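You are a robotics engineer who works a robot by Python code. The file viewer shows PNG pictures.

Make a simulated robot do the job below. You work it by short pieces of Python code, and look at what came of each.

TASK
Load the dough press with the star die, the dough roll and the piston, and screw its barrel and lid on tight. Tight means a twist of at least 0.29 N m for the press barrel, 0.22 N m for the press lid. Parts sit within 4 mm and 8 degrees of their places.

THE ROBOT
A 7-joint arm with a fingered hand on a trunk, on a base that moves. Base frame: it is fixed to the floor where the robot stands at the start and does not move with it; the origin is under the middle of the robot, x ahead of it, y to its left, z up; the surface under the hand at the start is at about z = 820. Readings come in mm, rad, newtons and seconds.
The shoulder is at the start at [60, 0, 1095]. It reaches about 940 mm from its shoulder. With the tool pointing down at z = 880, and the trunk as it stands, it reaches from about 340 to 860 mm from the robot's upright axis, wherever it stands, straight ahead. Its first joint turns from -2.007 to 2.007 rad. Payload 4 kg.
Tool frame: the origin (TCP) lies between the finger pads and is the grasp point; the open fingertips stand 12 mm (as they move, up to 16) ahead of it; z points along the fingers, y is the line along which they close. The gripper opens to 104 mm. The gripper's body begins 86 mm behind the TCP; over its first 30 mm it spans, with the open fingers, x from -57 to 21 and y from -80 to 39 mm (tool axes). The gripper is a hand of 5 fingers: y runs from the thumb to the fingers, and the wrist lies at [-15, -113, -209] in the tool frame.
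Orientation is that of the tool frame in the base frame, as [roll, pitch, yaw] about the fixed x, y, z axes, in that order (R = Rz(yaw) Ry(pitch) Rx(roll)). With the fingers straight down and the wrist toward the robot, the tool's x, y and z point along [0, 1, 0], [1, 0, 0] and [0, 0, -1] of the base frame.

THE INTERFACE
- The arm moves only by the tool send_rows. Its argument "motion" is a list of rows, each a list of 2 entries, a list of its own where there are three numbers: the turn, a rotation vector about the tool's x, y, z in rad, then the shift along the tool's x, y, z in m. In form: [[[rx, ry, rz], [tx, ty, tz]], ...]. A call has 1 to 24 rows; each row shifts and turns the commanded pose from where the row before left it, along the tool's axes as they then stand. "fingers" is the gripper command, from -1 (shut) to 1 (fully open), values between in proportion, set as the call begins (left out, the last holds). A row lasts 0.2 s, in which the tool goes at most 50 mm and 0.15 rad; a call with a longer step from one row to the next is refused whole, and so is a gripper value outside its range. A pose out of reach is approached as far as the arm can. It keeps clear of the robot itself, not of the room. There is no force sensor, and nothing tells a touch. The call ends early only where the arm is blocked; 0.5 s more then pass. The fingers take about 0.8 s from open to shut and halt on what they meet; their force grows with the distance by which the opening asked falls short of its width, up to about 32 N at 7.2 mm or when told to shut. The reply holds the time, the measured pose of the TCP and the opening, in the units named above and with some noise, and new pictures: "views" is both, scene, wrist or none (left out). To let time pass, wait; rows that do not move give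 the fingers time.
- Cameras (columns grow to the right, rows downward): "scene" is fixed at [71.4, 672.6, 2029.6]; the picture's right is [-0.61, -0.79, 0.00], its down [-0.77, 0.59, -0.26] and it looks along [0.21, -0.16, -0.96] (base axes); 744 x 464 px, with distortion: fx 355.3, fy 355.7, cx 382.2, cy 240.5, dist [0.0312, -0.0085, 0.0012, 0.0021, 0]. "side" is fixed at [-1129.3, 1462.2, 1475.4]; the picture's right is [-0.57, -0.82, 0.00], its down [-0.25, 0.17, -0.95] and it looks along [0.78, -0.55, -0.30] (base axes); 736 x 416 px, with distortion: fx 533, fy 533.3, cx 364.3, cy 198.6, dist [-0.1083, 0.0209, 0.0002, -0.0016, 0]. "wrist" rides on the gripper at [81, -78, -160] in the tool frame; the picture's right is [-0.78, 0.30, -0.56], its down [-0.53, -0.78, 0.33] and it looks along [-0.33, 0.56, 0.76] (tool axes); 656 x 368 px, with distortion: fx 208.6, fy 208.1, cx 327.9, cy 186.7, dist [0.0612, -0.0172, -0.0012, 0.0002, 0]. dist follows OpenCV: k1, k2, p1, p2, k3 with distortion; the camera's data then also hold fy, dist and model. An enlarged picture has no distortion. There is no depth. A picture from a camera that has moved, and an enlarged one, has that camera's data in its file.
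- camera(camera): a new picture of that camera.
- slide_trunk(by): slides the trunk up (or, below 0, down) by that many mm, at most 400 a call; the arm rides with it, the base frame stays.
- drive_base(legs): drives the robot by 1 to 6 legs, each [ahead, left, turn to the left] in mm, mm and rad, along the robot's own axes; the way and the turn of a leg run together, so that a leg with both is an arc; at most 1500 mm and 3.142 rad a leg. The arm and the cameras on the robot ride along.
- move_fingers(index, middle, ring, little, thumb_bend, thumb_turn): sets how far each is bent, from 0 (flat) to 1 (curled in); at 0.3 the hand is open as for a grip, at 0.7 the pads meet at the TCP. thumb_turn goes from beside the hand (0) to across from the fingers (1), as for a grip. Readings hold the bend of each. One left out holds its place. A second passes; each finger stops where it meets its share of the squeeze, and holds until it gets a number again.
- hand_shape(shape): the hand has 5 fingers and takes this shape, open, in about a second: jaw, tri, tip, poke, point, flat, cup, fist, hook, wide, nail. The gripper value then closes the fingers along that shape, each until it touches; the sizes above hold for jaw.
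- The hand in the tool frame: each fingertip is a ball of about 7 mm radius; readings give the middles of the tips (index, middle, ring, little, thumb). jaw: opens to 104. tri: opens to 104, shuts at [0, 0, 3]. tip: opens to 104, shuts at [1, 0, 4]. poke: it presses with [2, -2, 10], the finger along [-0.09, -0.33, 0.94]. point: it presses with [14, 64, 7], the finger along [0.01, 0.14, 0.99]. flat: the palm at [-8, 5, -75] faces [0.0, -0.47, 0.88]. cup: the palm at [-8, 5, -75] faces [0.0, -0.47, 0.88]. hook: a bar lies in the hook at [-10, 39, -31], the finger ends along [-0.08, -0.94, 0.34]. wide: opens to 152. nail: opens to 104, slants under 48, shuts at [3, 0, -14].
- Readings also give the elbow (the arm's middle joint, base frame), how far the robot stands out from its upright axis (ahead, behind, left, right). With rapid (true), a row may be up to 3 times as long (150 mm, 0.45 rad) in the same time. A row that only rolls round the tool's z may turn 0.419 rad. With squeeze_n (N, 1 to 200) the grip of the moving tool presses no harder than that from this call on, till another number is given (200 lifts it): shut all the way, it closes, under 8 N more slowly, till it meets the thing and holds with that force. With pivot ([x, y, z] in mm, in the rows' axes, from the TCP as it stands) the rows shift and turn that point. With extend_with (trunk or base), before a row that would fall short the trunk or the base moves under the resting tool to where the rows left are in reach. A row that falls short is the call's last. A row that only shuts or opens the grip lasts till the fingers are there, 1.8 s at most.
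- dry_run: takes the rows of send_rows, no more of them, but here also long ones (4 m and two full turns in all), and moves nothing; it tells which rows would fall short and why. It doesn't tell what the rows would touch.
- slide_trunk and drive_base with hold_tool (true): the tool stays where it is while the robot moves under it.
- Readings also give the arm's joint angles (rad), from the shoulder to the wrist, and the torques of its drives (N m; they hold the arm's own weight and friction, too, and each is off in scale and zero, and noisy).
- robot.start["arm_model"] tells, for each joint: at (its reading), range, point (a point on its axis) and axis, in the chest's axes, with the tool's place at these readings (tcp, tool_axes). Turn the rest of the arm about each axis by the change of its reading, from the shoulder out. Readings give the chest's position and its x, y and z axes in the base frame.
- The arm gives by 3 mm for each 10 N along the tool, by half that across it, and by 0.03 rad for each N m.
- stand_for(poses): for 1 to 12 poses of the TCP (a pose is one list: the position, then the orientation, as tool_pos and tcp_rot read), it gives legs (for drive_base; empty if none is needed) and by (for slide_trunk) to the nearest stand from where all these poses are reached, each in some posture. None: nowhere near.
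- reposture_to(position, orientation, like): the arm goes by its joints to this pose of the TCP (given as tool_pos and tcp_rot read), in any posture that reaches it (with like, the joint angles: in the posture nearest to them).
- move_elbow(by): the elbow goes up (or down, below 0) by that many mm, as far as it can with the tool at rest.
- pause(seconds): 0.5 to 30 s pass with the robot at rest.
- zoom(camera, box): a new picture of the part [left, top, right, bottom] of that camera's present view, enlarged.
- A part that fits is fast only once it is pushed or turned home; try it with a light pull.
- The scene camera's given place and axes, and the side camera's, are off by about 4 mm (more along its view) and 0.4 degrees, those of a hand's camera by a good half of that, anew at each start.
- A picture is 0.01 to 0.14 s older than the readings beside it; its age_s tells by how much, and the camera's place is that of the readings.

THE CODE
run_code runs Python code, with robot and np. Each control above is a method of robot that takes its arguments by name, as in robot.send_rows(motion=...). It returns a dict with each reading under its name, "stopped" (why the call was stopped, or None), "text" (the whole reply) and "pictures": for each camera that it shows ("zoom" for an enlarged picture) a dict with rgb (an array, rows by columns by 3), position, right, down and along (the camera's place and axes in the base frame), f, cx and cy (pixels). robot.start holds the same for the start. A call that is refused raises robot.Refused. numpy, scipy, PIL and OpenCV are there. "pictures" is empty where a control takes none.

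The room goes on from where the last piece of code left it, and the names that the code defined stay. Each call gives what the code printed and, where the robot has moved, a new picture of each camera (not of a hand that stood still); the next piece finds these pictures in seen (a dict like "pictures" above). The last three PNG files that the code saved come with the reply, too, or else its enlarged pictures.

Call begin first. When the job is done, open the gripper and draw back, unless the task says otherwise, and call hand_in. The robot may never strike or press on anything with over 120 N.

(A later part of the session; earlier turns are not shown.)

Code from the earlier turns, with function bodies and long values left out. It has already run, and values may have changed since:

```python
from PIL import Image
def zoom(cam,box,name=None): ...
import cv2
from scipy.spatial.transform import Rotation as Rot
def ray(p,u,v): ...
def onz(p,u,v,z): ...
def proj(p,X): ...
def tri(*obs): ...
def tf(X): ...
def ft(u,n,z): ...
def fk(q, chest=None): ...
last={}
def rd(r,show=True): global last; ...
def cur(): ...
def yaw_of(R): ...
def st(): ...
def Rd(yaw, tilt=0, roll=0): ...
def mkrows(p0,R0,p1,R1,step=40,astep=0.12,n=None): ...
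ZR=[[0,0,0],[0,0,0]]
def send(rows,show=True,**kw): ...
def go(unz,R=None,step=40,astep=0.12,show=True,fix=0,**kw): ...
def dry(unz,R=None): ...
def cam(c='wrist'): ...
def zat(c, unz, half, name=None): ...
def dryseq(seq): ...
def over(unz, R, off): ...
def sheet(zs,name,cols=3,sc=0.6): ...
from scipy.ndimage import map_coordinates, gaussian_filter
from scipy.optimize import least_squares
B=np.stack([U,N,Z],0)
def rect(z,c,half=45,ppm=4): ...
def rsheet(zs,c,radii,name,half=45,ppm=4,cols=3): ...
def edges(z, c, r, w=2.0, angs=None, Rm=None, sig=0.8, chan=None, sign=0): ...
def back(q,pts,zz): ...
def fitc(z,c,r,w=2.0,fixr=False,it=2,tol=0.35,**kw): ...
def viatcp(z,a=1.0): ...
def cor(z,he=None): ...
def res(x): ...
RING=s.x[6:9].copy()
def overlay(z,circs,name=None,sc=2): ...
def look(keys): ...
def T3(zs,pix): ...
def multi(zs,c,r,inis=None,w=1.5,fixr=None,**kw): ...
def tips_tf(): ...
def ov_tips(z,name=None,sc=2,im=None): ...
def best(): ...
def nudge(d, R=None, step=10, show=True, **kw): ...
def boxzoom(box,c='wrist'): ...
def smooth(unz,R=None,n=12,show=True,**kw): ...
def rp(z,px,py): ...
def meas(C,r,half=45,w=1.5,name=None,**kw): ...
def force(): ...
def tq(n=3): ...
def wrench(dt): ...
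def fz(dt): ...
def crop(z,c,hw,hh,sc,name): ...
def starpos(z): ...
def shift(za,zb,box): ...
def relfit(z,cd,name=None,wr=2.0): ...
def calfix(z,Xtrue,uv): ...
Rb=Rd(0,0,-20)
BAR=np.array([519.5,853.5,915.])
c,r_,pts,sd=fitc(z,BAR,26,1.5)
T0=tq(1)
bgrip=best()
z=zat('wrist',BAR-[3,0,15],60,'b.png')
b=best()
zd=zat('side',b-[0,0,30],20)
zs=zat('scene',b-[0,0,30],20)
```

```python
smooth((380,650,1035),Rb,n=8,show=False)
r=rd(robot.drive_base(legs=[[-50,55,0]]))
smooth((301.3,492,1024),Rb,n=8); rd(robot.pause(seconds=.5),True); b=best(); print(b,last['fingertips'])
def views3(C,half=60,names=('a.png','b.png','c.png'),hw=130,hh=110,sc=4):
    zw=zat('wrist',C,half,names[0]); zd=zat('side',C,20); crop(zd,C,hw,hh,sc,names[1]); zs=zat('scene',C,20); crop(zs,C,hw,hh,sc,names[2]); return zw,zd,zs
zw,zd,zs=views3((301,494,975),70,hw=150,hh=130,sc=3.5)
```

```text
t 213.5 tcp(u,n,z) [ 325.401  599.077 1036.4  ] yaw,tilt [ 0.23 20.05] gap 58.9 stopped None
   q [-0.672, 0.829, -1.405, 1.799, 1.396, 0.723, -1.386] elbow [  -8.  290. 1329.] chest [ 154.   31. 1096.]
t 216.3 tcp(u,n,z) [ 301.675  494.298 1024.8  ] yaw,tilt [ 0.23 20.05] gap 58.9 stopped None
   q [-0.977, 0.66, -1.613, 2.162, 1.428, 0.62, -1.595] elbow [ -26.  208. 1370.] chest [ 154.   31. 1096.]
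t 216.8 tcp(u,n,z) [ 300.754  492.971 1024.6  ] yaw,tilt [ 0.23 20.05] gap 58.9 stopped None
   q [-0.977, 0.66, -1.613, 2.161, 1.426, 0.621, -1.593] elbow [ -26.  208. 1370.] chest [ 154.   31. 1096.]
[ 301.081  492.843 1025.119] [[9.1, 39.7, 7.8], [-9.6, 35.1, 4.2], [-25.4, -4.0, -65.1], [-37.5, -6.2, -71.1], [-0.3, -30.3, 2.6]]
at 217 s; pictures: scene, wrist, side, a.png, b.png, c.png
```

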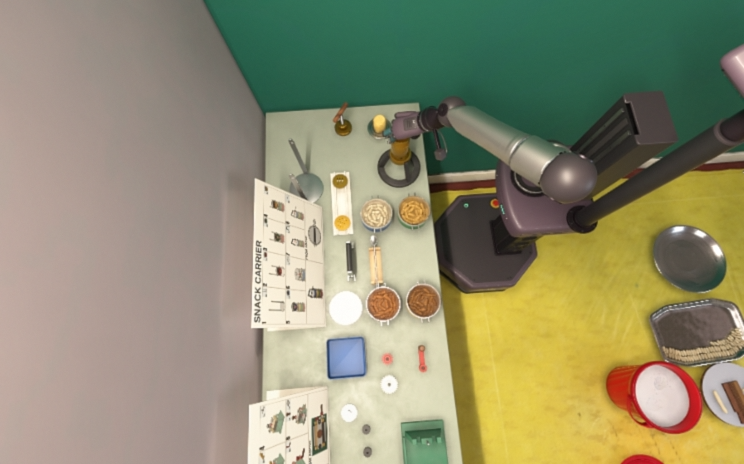

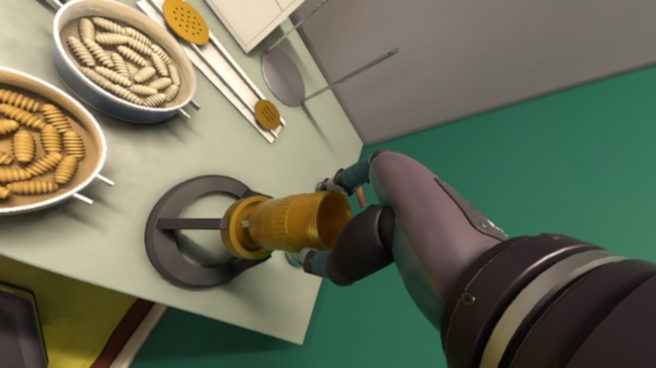

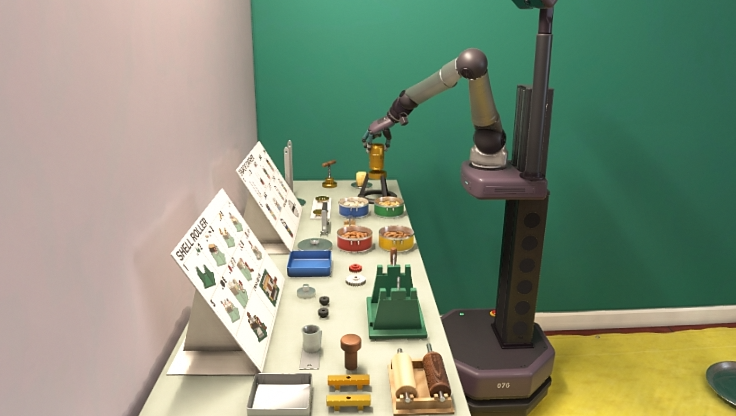

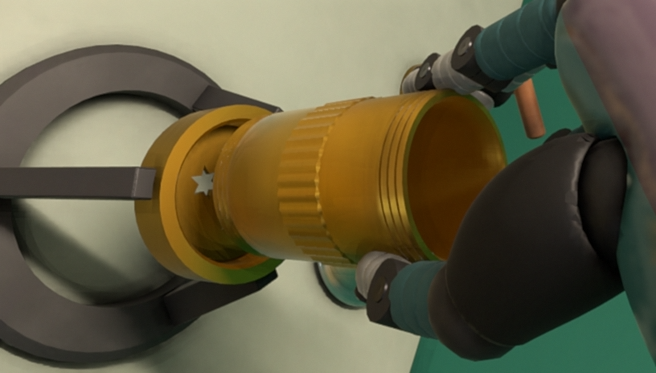

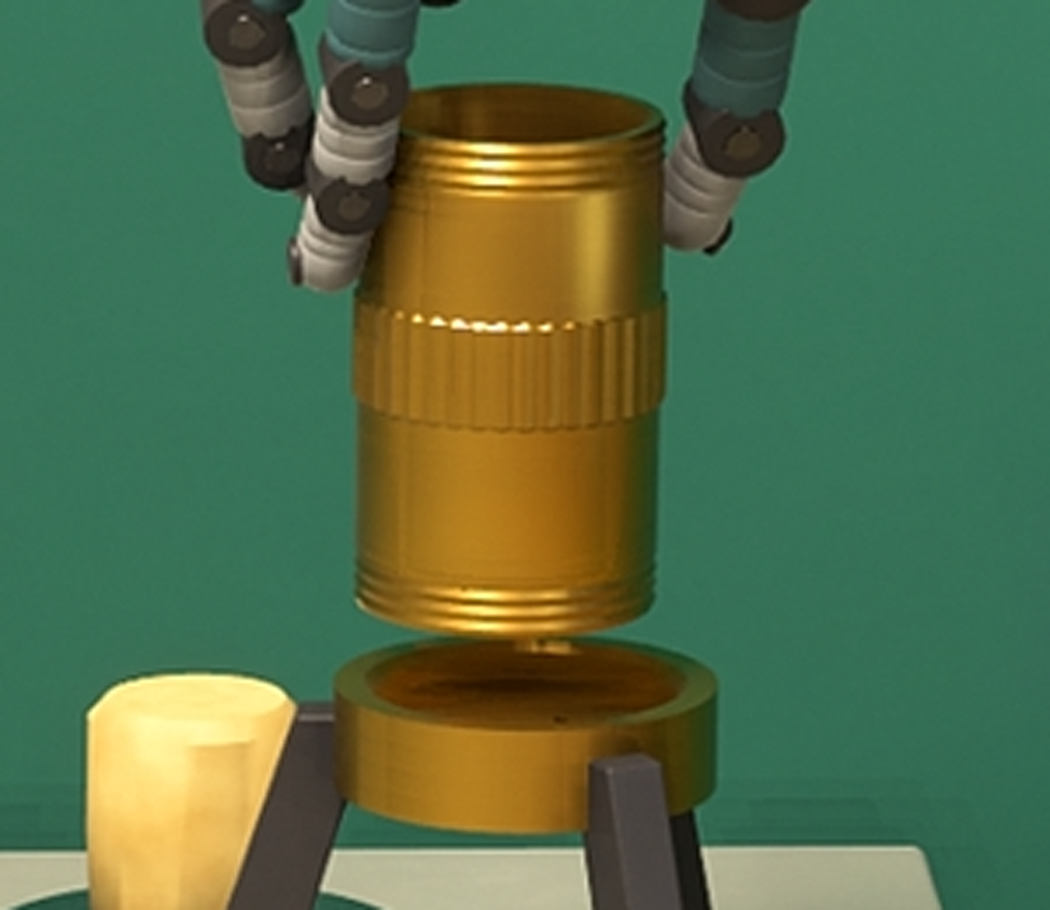

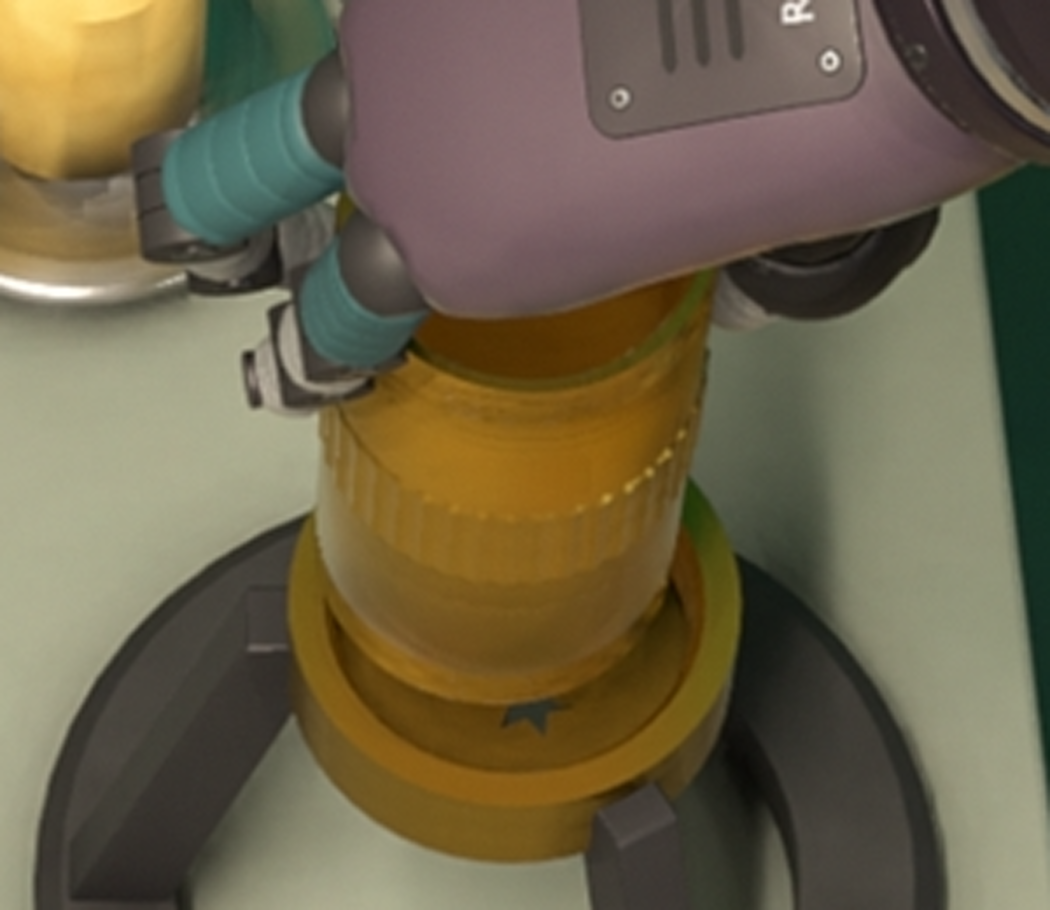

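```python
from scipy.spatial import cKDTree
def cpts(c,r,Rm=None,angs=None):
    a=np.radians(np.arange(0,360,.5) if angs is None else angs); d=np.stack([np.cos(a),np.sin(a),0*a],1)
    if Rm is not None: d=d@Rm.T
    return np.array(c)+r*d
def pedges(z,c,r,Rm=None,angs=None,wmm=1.5,sig=0.8,thr=3,off=None):
    # edges searched along the image normal
    q=cor(z); angs=np.arange(0,360,3.) if angs is None else np.array(angs,float)
    P=proj(q,cpts(c,r,Rm,angs)@B); P2=proj(q,cpts(c,r,Rm,angs+.5)@B)
    if off is not None: P=P+off;P2=P2+off
    t=P2-P; t/=np.linalg.norm(t,axis=1)[:,None]; n=np.stack([t[:,1],-t[:,0]],1)
    sc=q['f']/((np.array(c)@B-q['position'])@q['along']); s=np.arange(-wmm*sc,wmm*sc+.01,.1)
    uv=P[:,None]+n[:,None]*s[None,:,None]; im=z['rgb'].astype(float)
    pr=np.stack([map_coordinates(gaussian_filter(im[...,k],sig),[uv[...,1],uv[...,0]],order=3,mode='nearest') for k in range(3)],-1)
    g=np.linalg.norm(np.gradient(pr,axis=1)/.1,axis=-1); i=g.argmax(1); k=np.arange(len(angs))
    ok=(i>1)&(i<len(s)-2)&(g[k,i]>thr)
    return uv[k,i][ok]
def cdist(z,pts,c,r,Rm=None,off=None):
    q=cor(z); C=proj(q,cpts(c,r,Rm)@B)
    if off is not None: C=C+off
    _,i=cKDTree(C).query(pts); t=C[(i+1)%len(C)]-C[i-1]; t/=np.linalg.norm(t,axis=1)[:,None]
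    d=pts-C[i]; sc=q['f']/((np.array(c)@B-q['position'])@q['along'])
    return (d[:,0]*t[:,1]-d[:,1]*t[:,0])/sc
def imoff(z,c,r,angs=None,wmm=2):
    off=np.zeros(2)
    for w in (wmm,.8):
        pts=pedges(z,c,r,None,angs,w,off=off)
        s=least_squares(lambda o:cdist(z,pts,c,r,None,o),off,loss='cauchy',f_scale=.2,diff_step=None,x_scale=1); off=s.x
    return off
def tiltR(t): return Rot.from_rotvec([-t[1],t[0],0]).as_matrix()  # t = axis lean (du/dz, dn/dz)
def fitbody(specs,x0,offs,its=(2.0,1.0,.6),prior=None):
    # specs: (z, height along axis, radius, angs); x = centre(3), lean(2)
    x=np.array(x0,float)
    for w in its:
        Rm=tiltR(x[3:]); E=[pedges(z,x[:3]+Rm[:,2]*h,r,Rm,a,w,off=offs.get(z['cam'])) for z,h,r,a in specs]
        def f(x):
            Rm=tiltR(x[3:]); o=[cdist(z,p,x[:3]+Rm[:,2]*h,r,Rm,offs.get(z['cam'])) for (z,h,r,a),p in zip(specs,E) if len(p)]
            if prior is not None: o.append((x-np.array(x0))*prior)
            return np.concatenate(o)
        x=least_squares(f,x,loss='cauchy',f_scale=.25,x_scale=[1,1,1,.01,.01]).x
    Rm=tiltR(x[3:]); print('fit',x[:3],'lean deg',np.degrees(x[3:]),'rms',[ (len(p),round(float(np.median(cdist(z,p,x[:3]+Rm[:,2]*h,r,Rm,offs.get(z['cam'])))),2)) for (z,h,r,a),p in zip(specs,E) if len(p)])
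    return x
def show3(zs,circs,C,offs,name='a.png',hw=120,hh=110,sc=3):
    ims=[]
    for z in zs:
        q=cor(z); s_=sc if z['cam']!='wrist' else 1.5
        im=cv2.resize(z['rgb'],None,fx=s_,fy=s_,interpolation=cv2.INTER_CUBIC); off=offs.get(z['cam'],np.zeros(2))
        for k,cc in enumerate(circs):
            for u,v in proj(q,cpts(*cc,angs=np.arange(0,360,6.))@B)+off: cv2.circle(im,(int(round((u+.5)*s_-.5)),int(round((v+.5)*s_-.5))),1,[(0,0,255),(255,0,0),(255,0,255),(0,255,255)][k%4],-1)
        if z['cam']!='wrist':
            u,v=(proj(q,np.array(C)@B)[0]*s_).astype(int); im=np.pad(im,((hh*sc,hh*sc),(hw*sc,hw*sc),(0,0)))[v:v+2*hh*sc,u:u+2*hw*sc]
        ims.append(im)
    W=max(ims[0].shape[1],sum(i.shape[1] for i in ims[1:])); pad=lambda i:np.pad(i,((0,0),(0,W-i.shape[1]),(0,0)))
    Image.fromarray(np.vstack([pad(ims[0]),pad(np.hstack(ims[1:]))])).save(name)
offs={'wrist':imoff(zw,RING,37.05,np.arange(120,320,3)),'side':imoff(zd,RING,37.05,wmm=1.2),'scene':imoff(zs,RING,37.05,np.arange(60,300,3))}; print(offs)
LB=94.5
def barspecs(zw,zd,zs): return [(zw,LB,26.1,np.arange(30,290,3)),(zd,LB,26.1,np.r_[150:360:3,0:30:3]),(zs,LB,26.1,np.arange(130,240,3)),(zw,0,28.2,np.arange(170,270,3)),(zd,0,28.2,np.arange(110,250,3)),(zs,0,28.2,np.arange(130,240,3))]
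x=fitbody(barspecs(zw,zd,zs),[301,497.4,947,0,-0.015],offs); Rm=tiltR(x[3:])
show3((zw,zd,zs),[(RING,37.05,None),(x[:3],28.2,Rm),(x[:3]+Rm[:,2]*LB,26.1,Rm)],(301,494,980),offs,hw=90,hh=120)
```

```text
{'wrist': array([-1.077,  0.15 ]), 'side': array([-0.577, -1.949]), 'scene': array([-0.314, -0.075])}
fit [302.27  497.504 946.101] lean deg [-1.215 -0.134] rms [(64, -0.08), (73, 0.09), (29, -0.14), (31, 0.06), (23, -0.35), (37, 0.02)]
at 217 s; pictures: a.png
```

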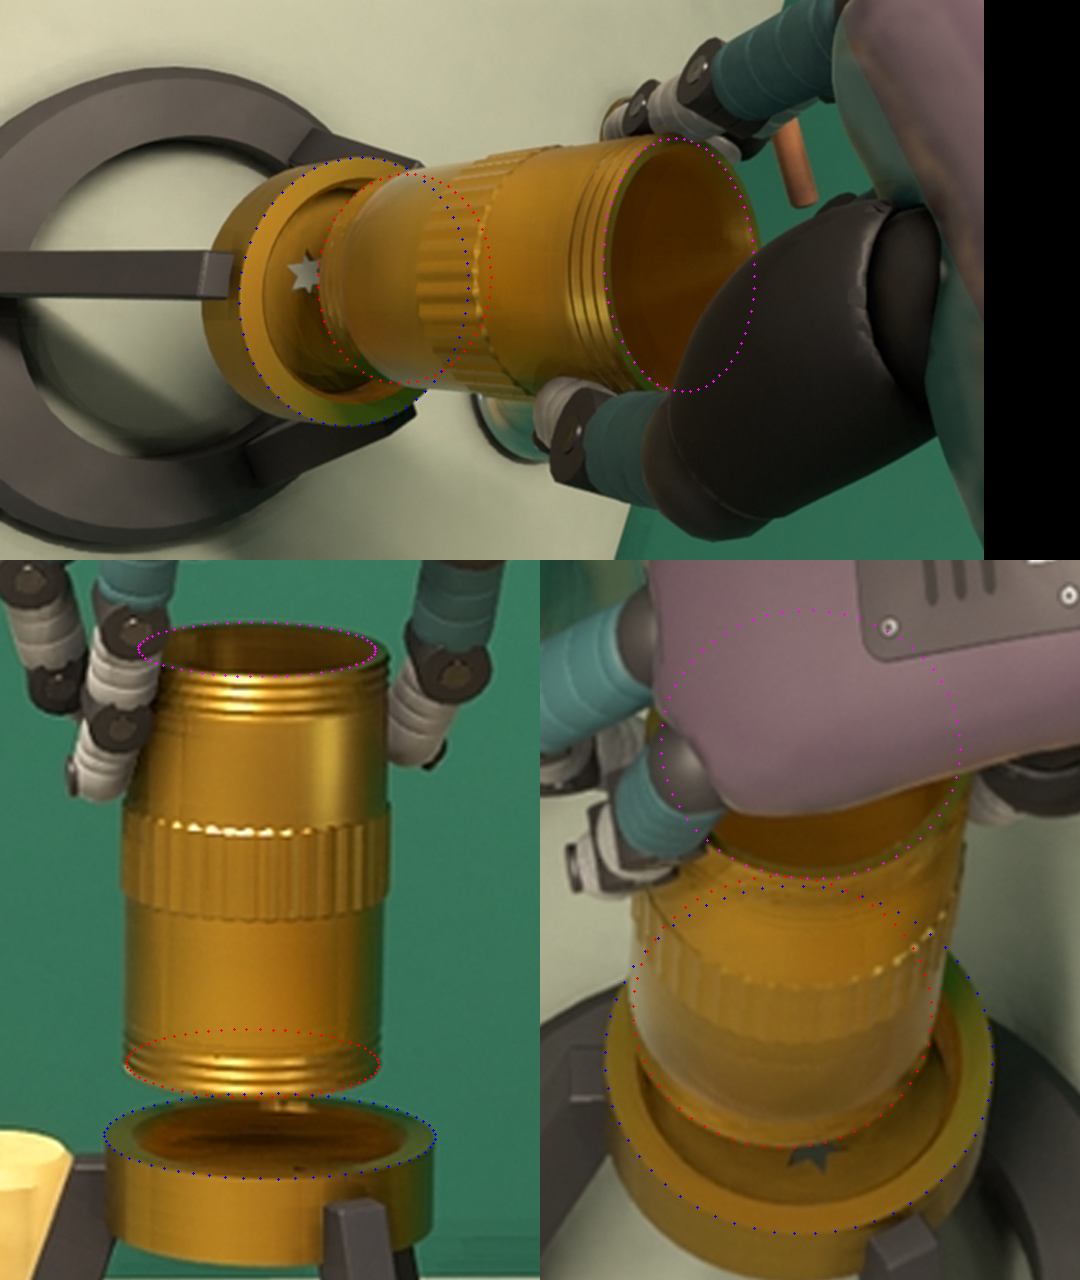

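```python
def place(x,target,step=5,gain=1.0,**kw):
    p0,R0=cur(); Mt=tiltR(np.array(x[3:])*gain).T; M=B.T@Mt@B
    c=np.array(x[:3])@B; p1=np.array(target)@B+M@(p0-c)
    return send(mkrows(p0,R0,p1,M@R0,step),**kw)
def ringoffs(zw,zd,zs): return {'wrist':imoff(zw,RING,37.05,np.arange(120,320,3)),'side':imoff(zd,RING,37.05,np.arange(90,270,3),wmm=1.0),'scene':imoff(zs,RING,37.05,np.arange(60,300,3))}
tg=np.r_[RING[:2],933]
place(x,tg); rd(robot.pause(seconds=.5),False)
zw,zd,zs=views3((301,494,970),70,(None,None,None)); offs=ringoffs(zw,zd,zs); print(offs)
x=fitbody(barspecs(zw,zd,zs),[*tg,0,0],offs); Rm=tiltR(x[3:])
show3((zw,zd,zs),[(RING,37.05,None),(x[:3],28.2,Rm),(x[:3]+Rm[:,2]*LB,26.1,Rm)],(301,494,972),offs,hw=90,hh=120)
crop(zd,RING,80,45,7,'b.png');
```

```text
t 217.9 tcp(u,n,z) [ 302.681  490.049 1012.3  ] yaw,tilt [-0.11 18.68] gap 58.9 stopped None
   q [-0.935, 0.641, -1.566, 2.178, 1.471, 0.609, -1.642] elbow [ -18.  211. 1376.] chest [ 154.   31. 1096.]
{'wrist': array([0.23 , 0.331]), 'side': array([-0.198,  1.134]), 'scene': array([-0.422,  0.376])}
fit [301.074 493.104 934.443] lean deg [ 0.221 -0.154] rms [(48, -0.08), (36, 0.0), (34, 0.12), (32, -0.0), (15, 0.2), (30, -0.05)]
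at 218 s; pictures: scene, wrist, side, a.png, b.png
```

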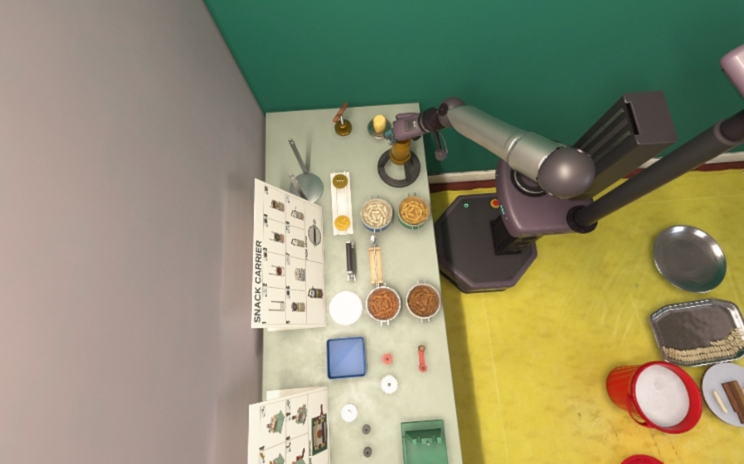

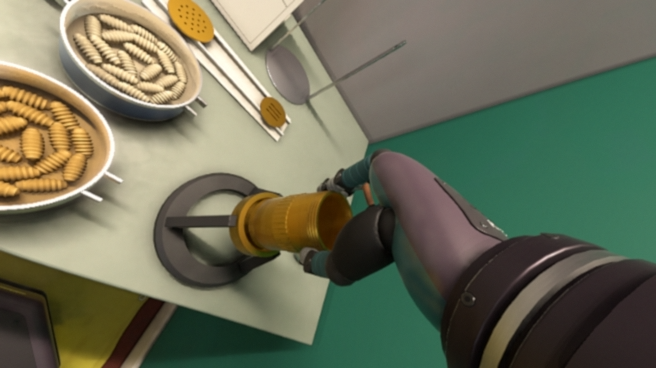

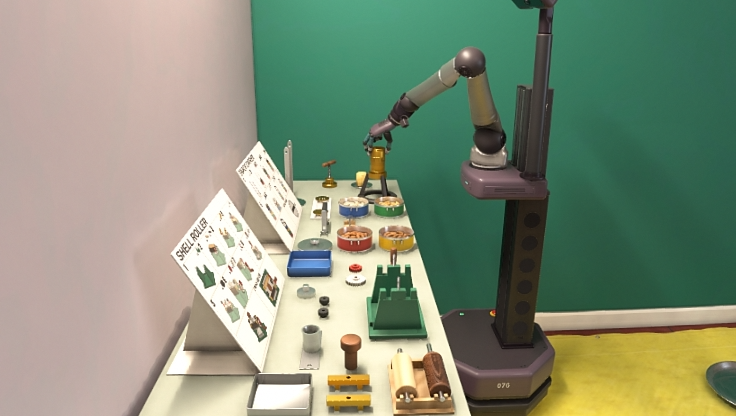

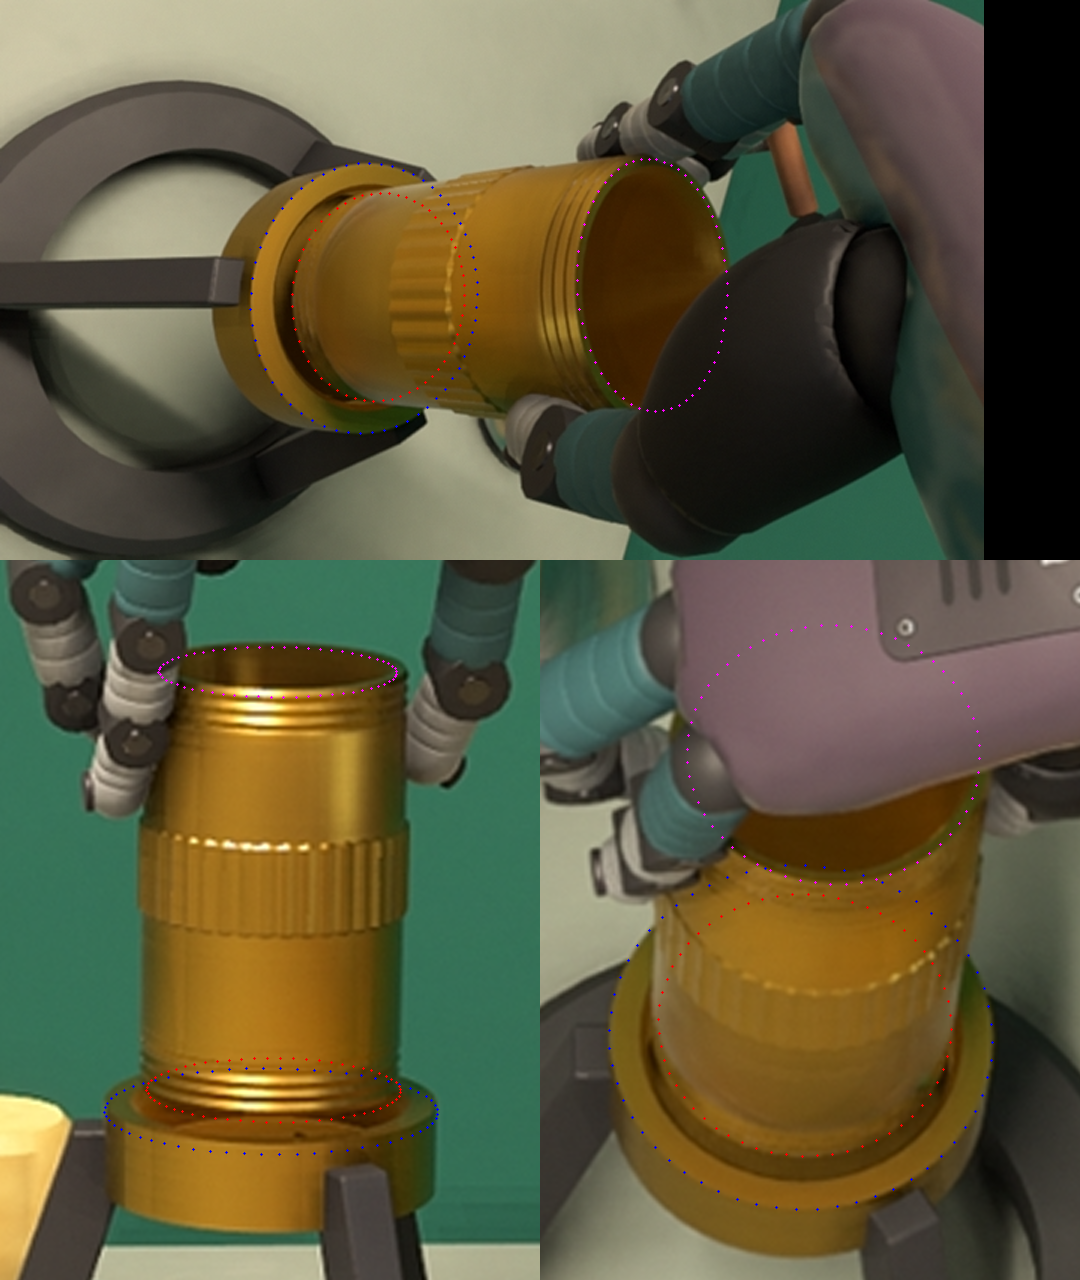

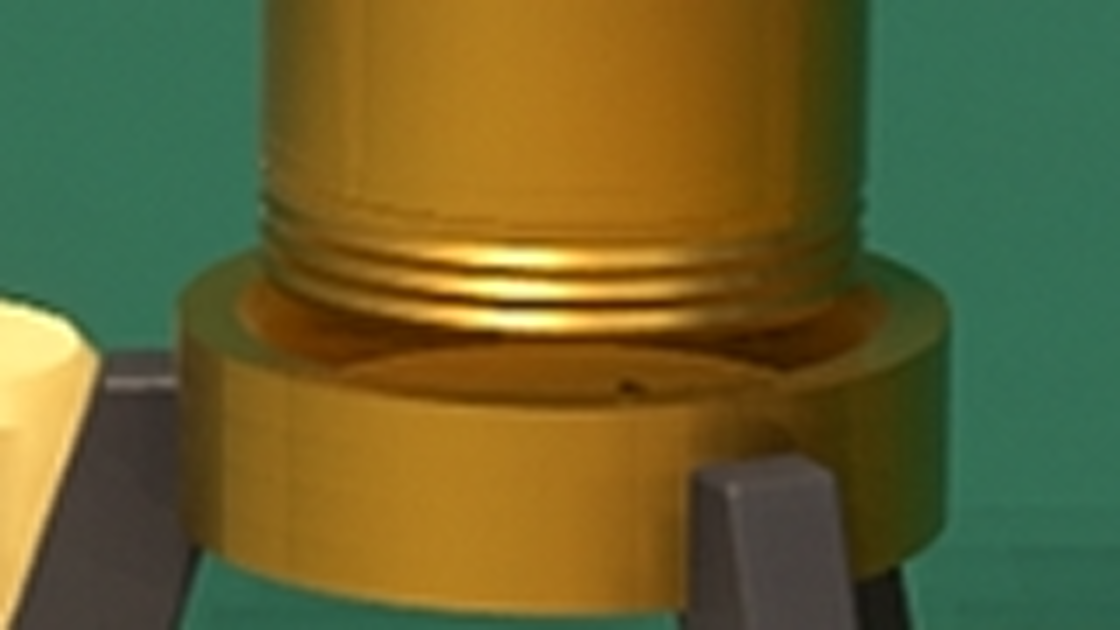

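```python
nudge((0.1,0.1,-1.5),show=False); T0=tq(2); b0=best(); print(b0)
tot=0
for i in range(8):
    nudge((0,0,-2.5),show=False); tot+=2.5; F=fz(tq(1)-T0); print(tot,best()-b0,F)
    if F[2]>6: break
zw,zd,zs=views3((301,494,965),70,('a.png',None,'c.png')); crop(zd,RING+[0,0,40],100,110,5,'b.png');
```

```text
[ 302.075  488.751 1010.591]
2.5 [-0.827  1.069 -3.797] [-1.721  1.505 -2.001]
5.0 [-0.782  0.621 -4.141] [-2.272  0.553  4.062]
7.5 [-0.403  0.801 -4.179] [-2.523  0.383  9.004]
at 223 s; pictures: scene, wrist, side, a.png, c.png, b.png
```

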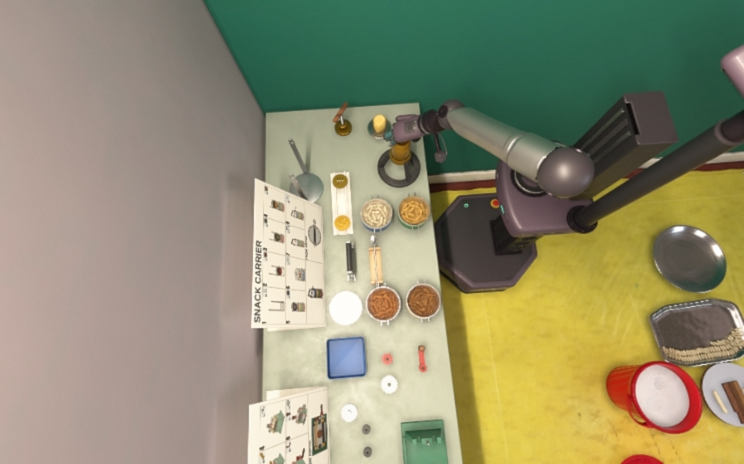

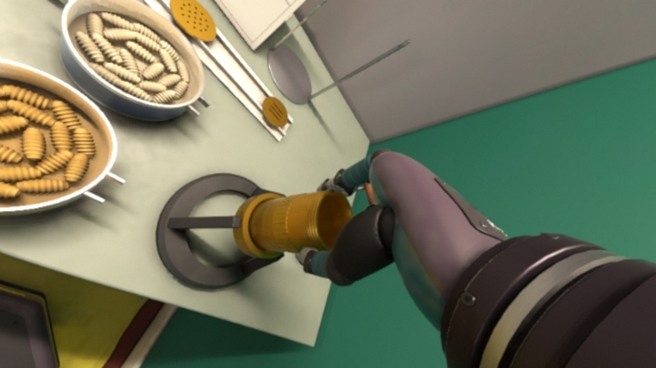

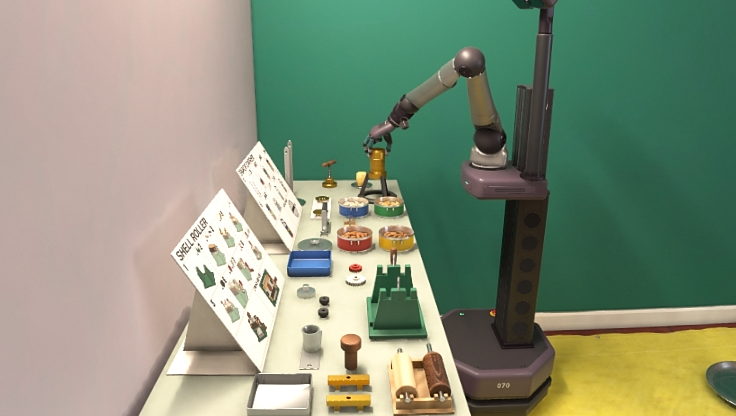

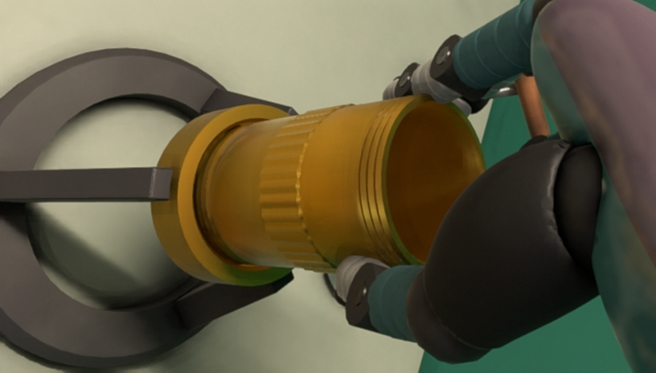

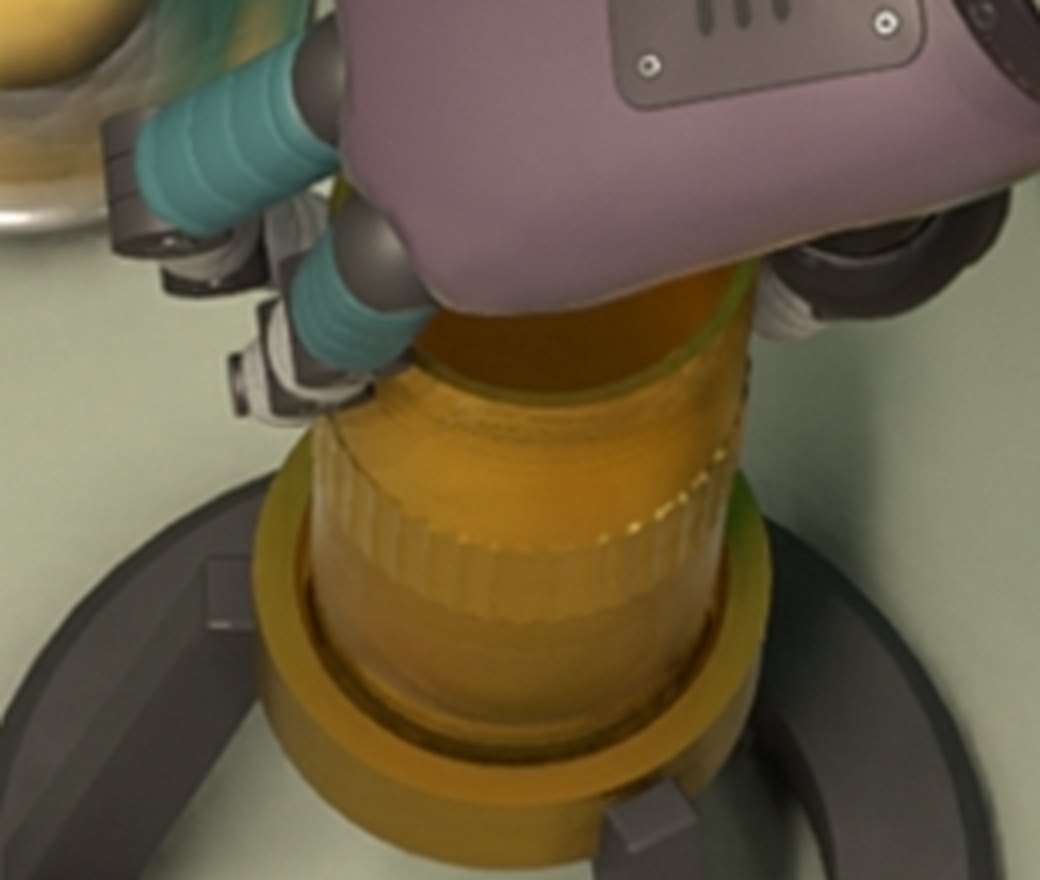

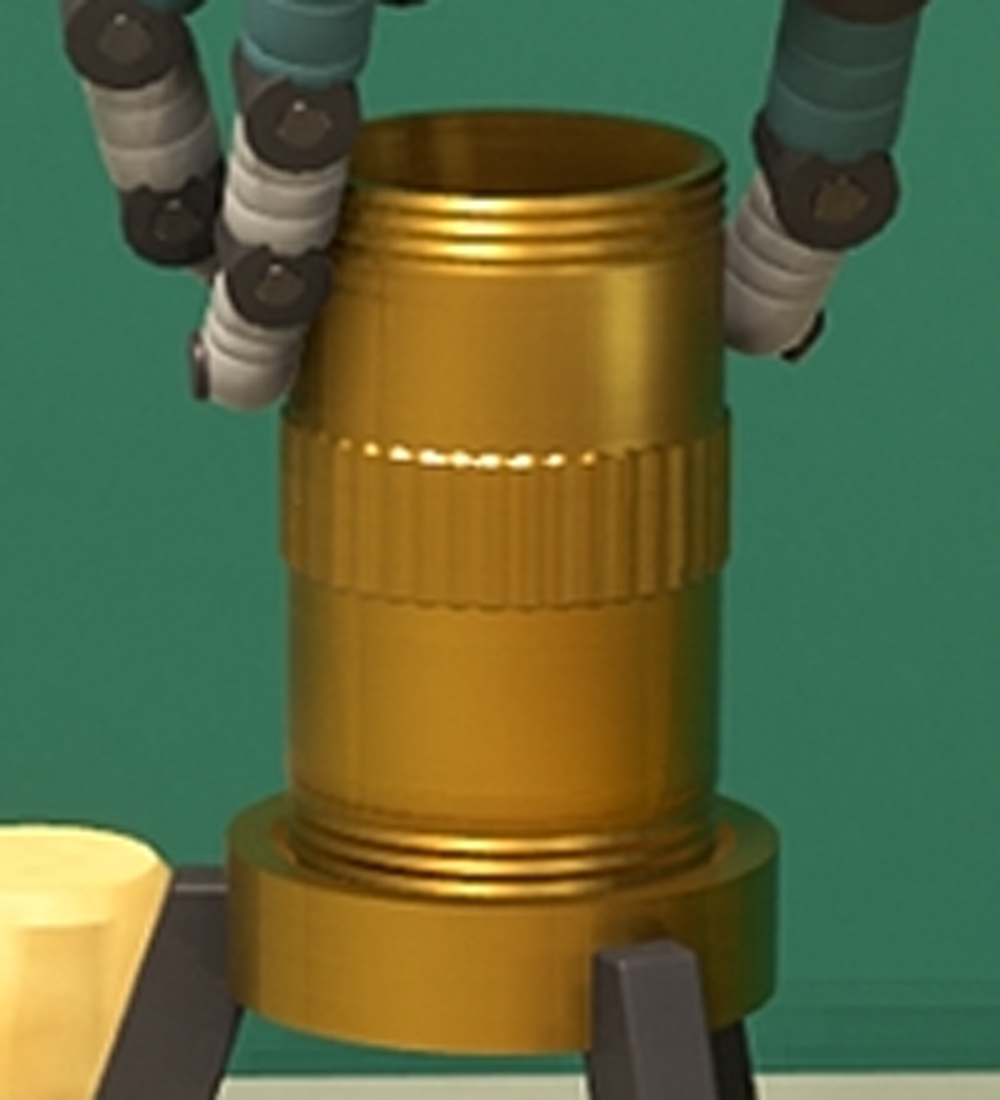

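```python
offs=ringoffs(zw,zd,zs); offs['side']=np.zeros(2); print(offs)
x=fitbody(barspecs(zw,zd,zs)[:4]+[barspecs(zw,zd,zs)[5]],[*RING[:2],929,0,0],offs,its=(1.2,.8,.6)); Rm=tiltR(x[3:])
show3((zw,zd,zs),[(RING,37.05,None),(x[:3],28.2,Rm),(x[:3]+Rm[:,2]*LB,26.1,Rm)],(301,494,968),offs,hw=90,hh=120)
zw2=zat('wrist',RING,42,None); Image.fromarray(cv2.resize(zw2['rgb'],None,fx=2,fy=2,interpolation=cv2.INTER_CUBIC)).save('b.png')
```

```text
{'wrist': array([2.023, 1.502]), 'side': array([0., 0.]), 'scene': array([-0.379,  0.073])}
fit [302.129 493.736 929.411] lean deg [-0.816 -0.267] rms [(66, -0.09), (58, 0.03), (31, 0.1), (34, 0.07), (33, -0.02)]
at 223 s; pictures: a.png, b.png
```

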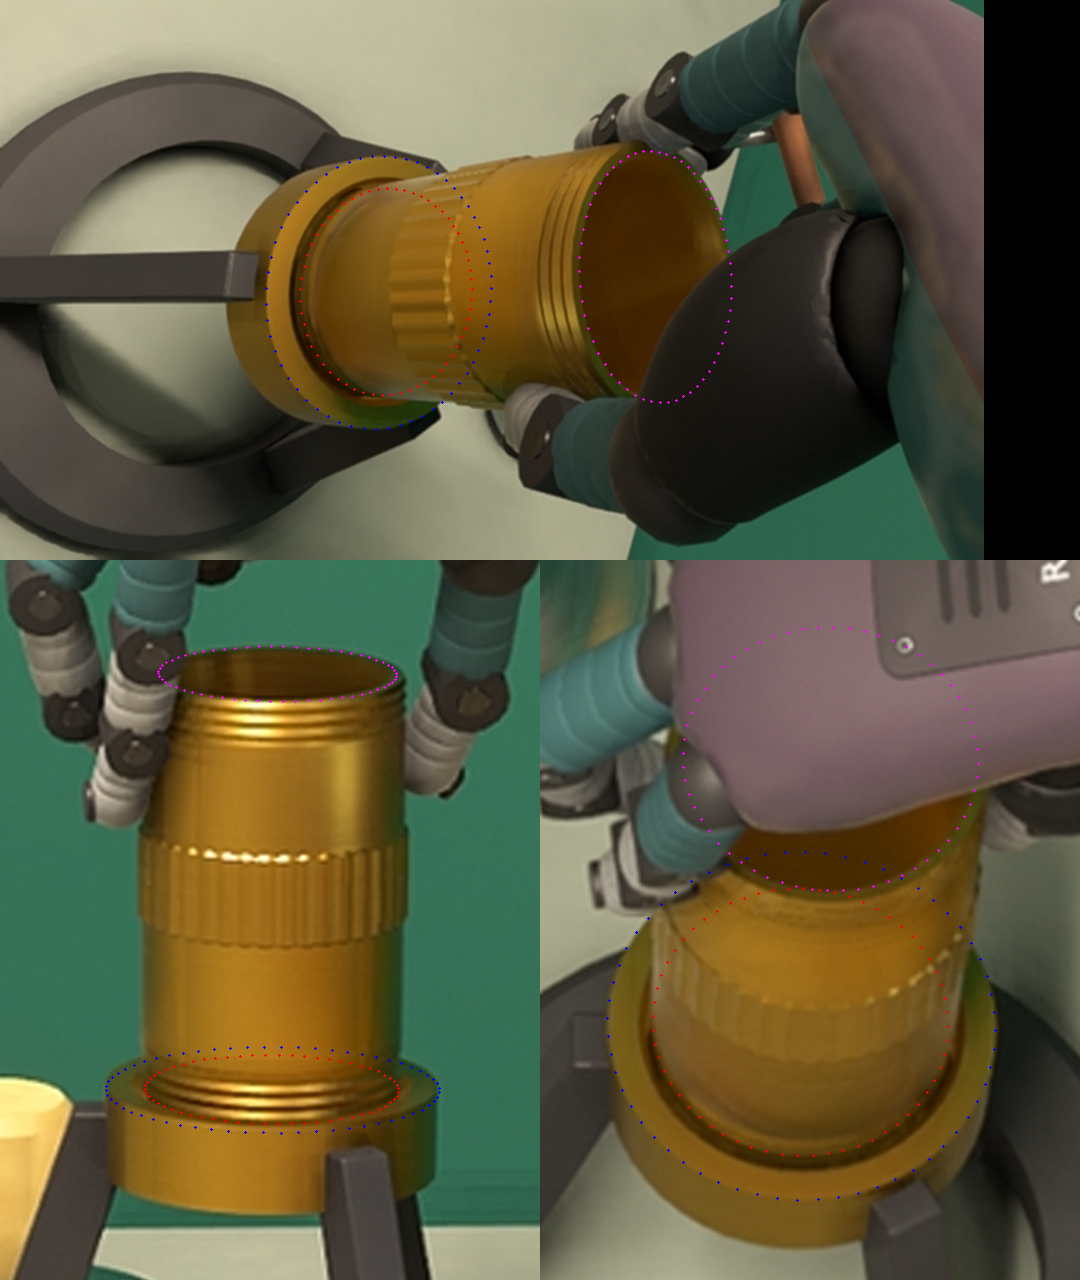

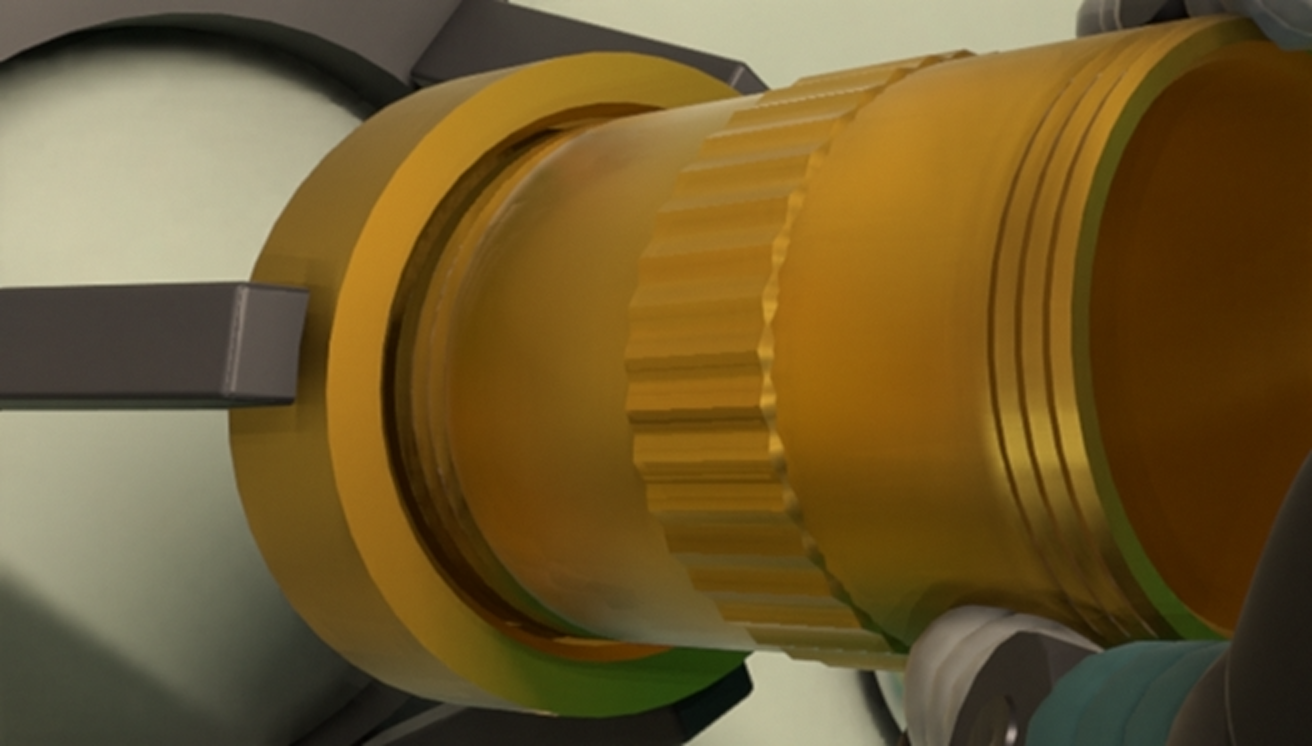

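```python
nudge((0,0,4),show=False); print(best()-b0,fz(tq(1)-T0))
nudge((-1.0,0,0),show=False); print(best()-b0,fz(tq(1)-T0))
tot=3.5
for i in range(8):
    nudge((0,0,-2.0),show=False); tot+=2; F=fz(tq(1)-T0); print(tot,best()-b0,F)
    if F[2]>6: break
def barfit(zguess):
    zw,zd,zs=views3((301,494,965),70,(None,None,None))
    offs=ringoffs(zw,zd,zs); offs['side']=np.zeros(2); sp=barspecs(zw,zd,zs)
    x=fitbody(sp[:3]+([sp[3],sp[5]] if zguess>928 else []),[*RING[:2],zguess,0,0],offs,its=(1.5,.8,.6),prior=np.array([.5,.5,0,0,0]) if zguess<=928 else None); Rm=tiltR(x[3:])
    show3((zw,zd,zs),[(RING,37.05,None),(x[:3],28.2,Rm),(x[:3]+Rm[:,2]*LB,26.1,Rm)],(301,494,965),offs,hw=90,hh=120); return x
x=barfit(933.4+(best()-b0)[2])
```

```text
[-0.621  0.56  -3.561] [-2.189  1.176  3.238]
[-1.197  0.851 -3.101] [-2.096  1.255  3.   ]
5.5 [-1.242  0.773 -3.481] [-1.549  2.35   4.822]
7.5 [-2.178  0.949 -3.539] [-2.199  1.593  7.184]
fit [302.153 493.724 929.382] lean deg [-0.778 -0.05 ] rms [(63, -0.03), (62, 0.0), (37, 0.03), (34, 0.11), (33, -0.03)]
at 227 s; pictures: scene, wrist, side, a.png
```

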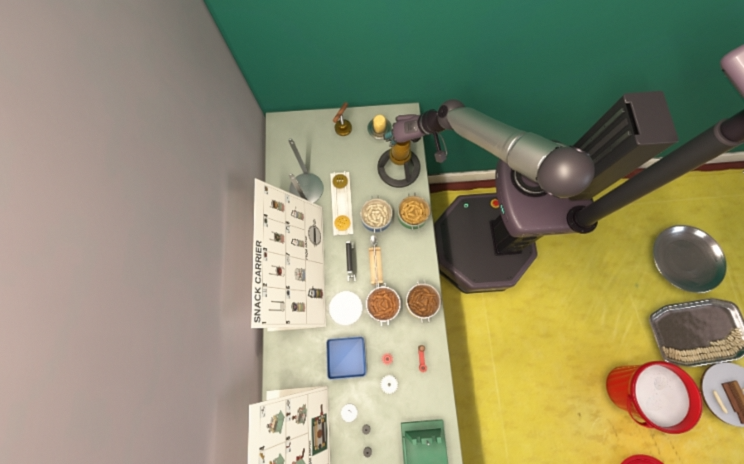

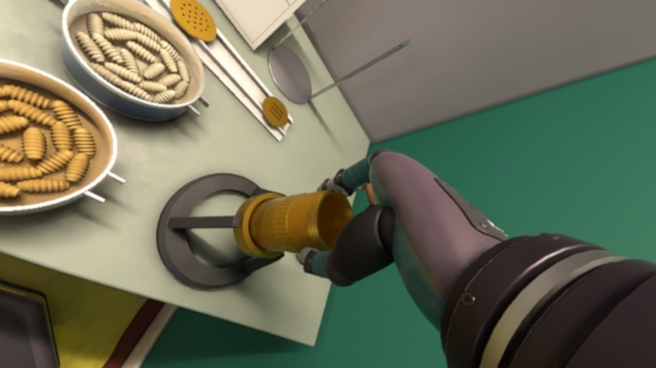

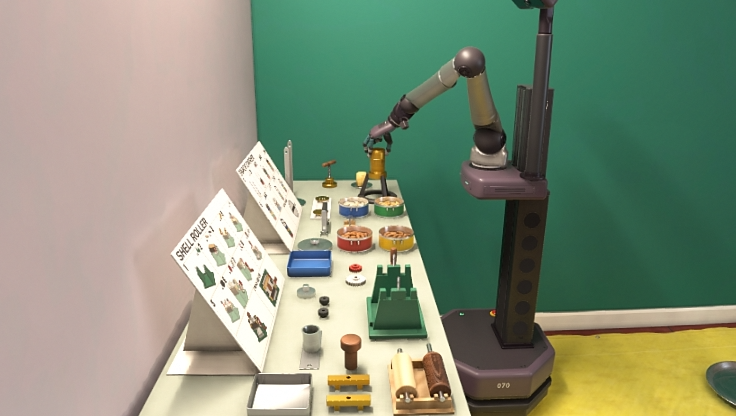

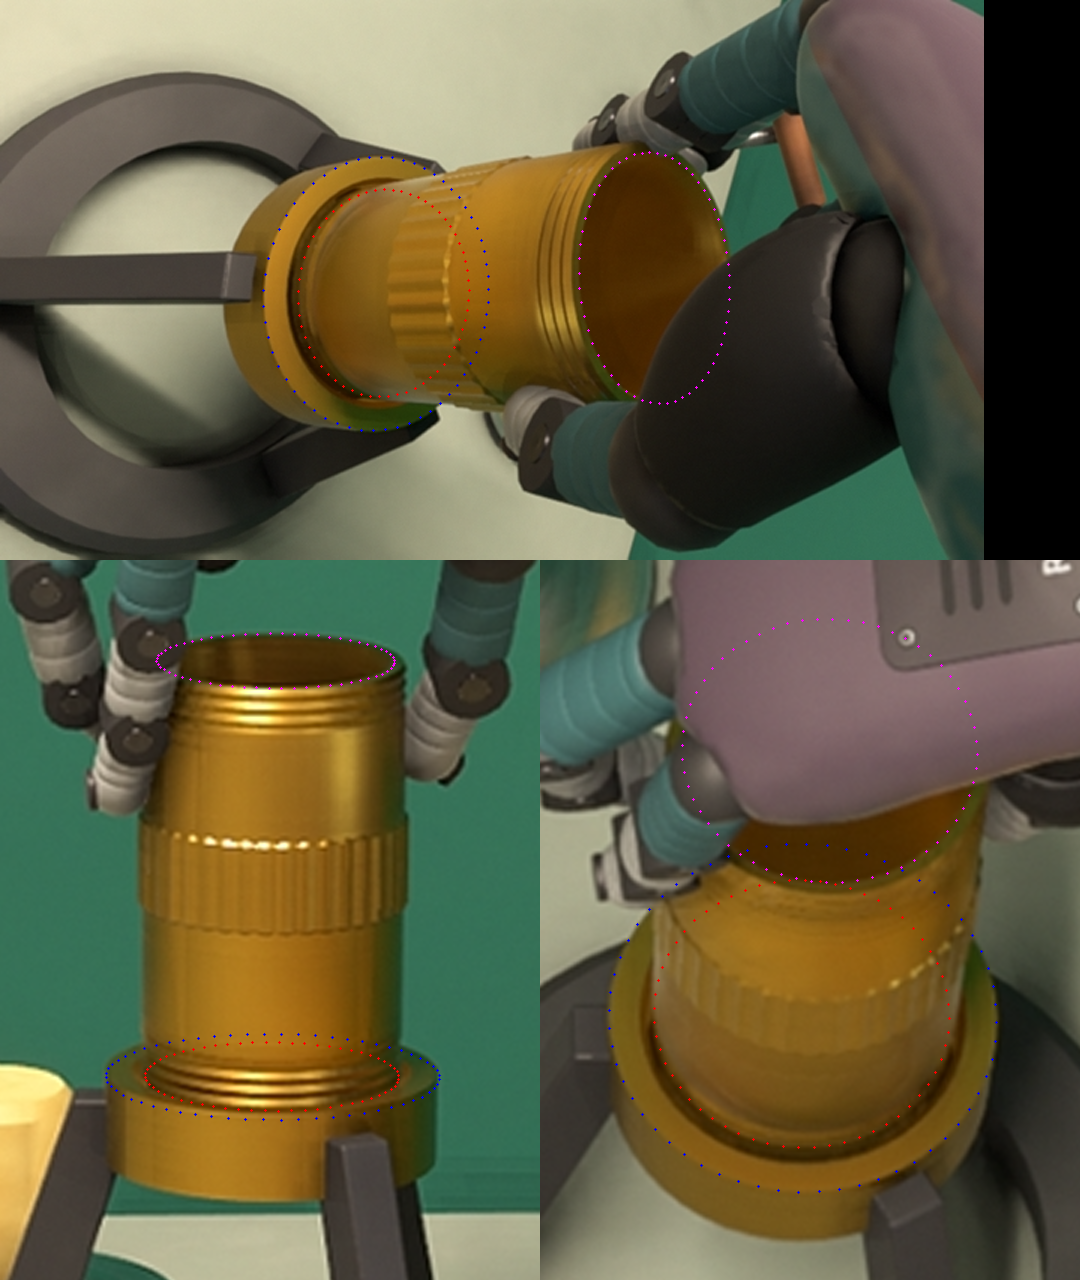

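```python
nudge((0,0,8),step=4,show=False); rd(robot.pause(seconds=.5),False); print(best()-b0,fz(tq(1)-T0))
x=barfit(933.4+(best()-b0)[2])
```

```text
[-1.422  0.666 -0.116] [0.004 0.077 0.069]
fit [303.    492.077 932.946] lean deg [-1.221  0.576] rms [(66, -0.02), (63, -0.01), (17, 0.08), (22, -0.11), (23, 0.09)]
at 229 s; pictures: scene, wrist, side, a.png
```

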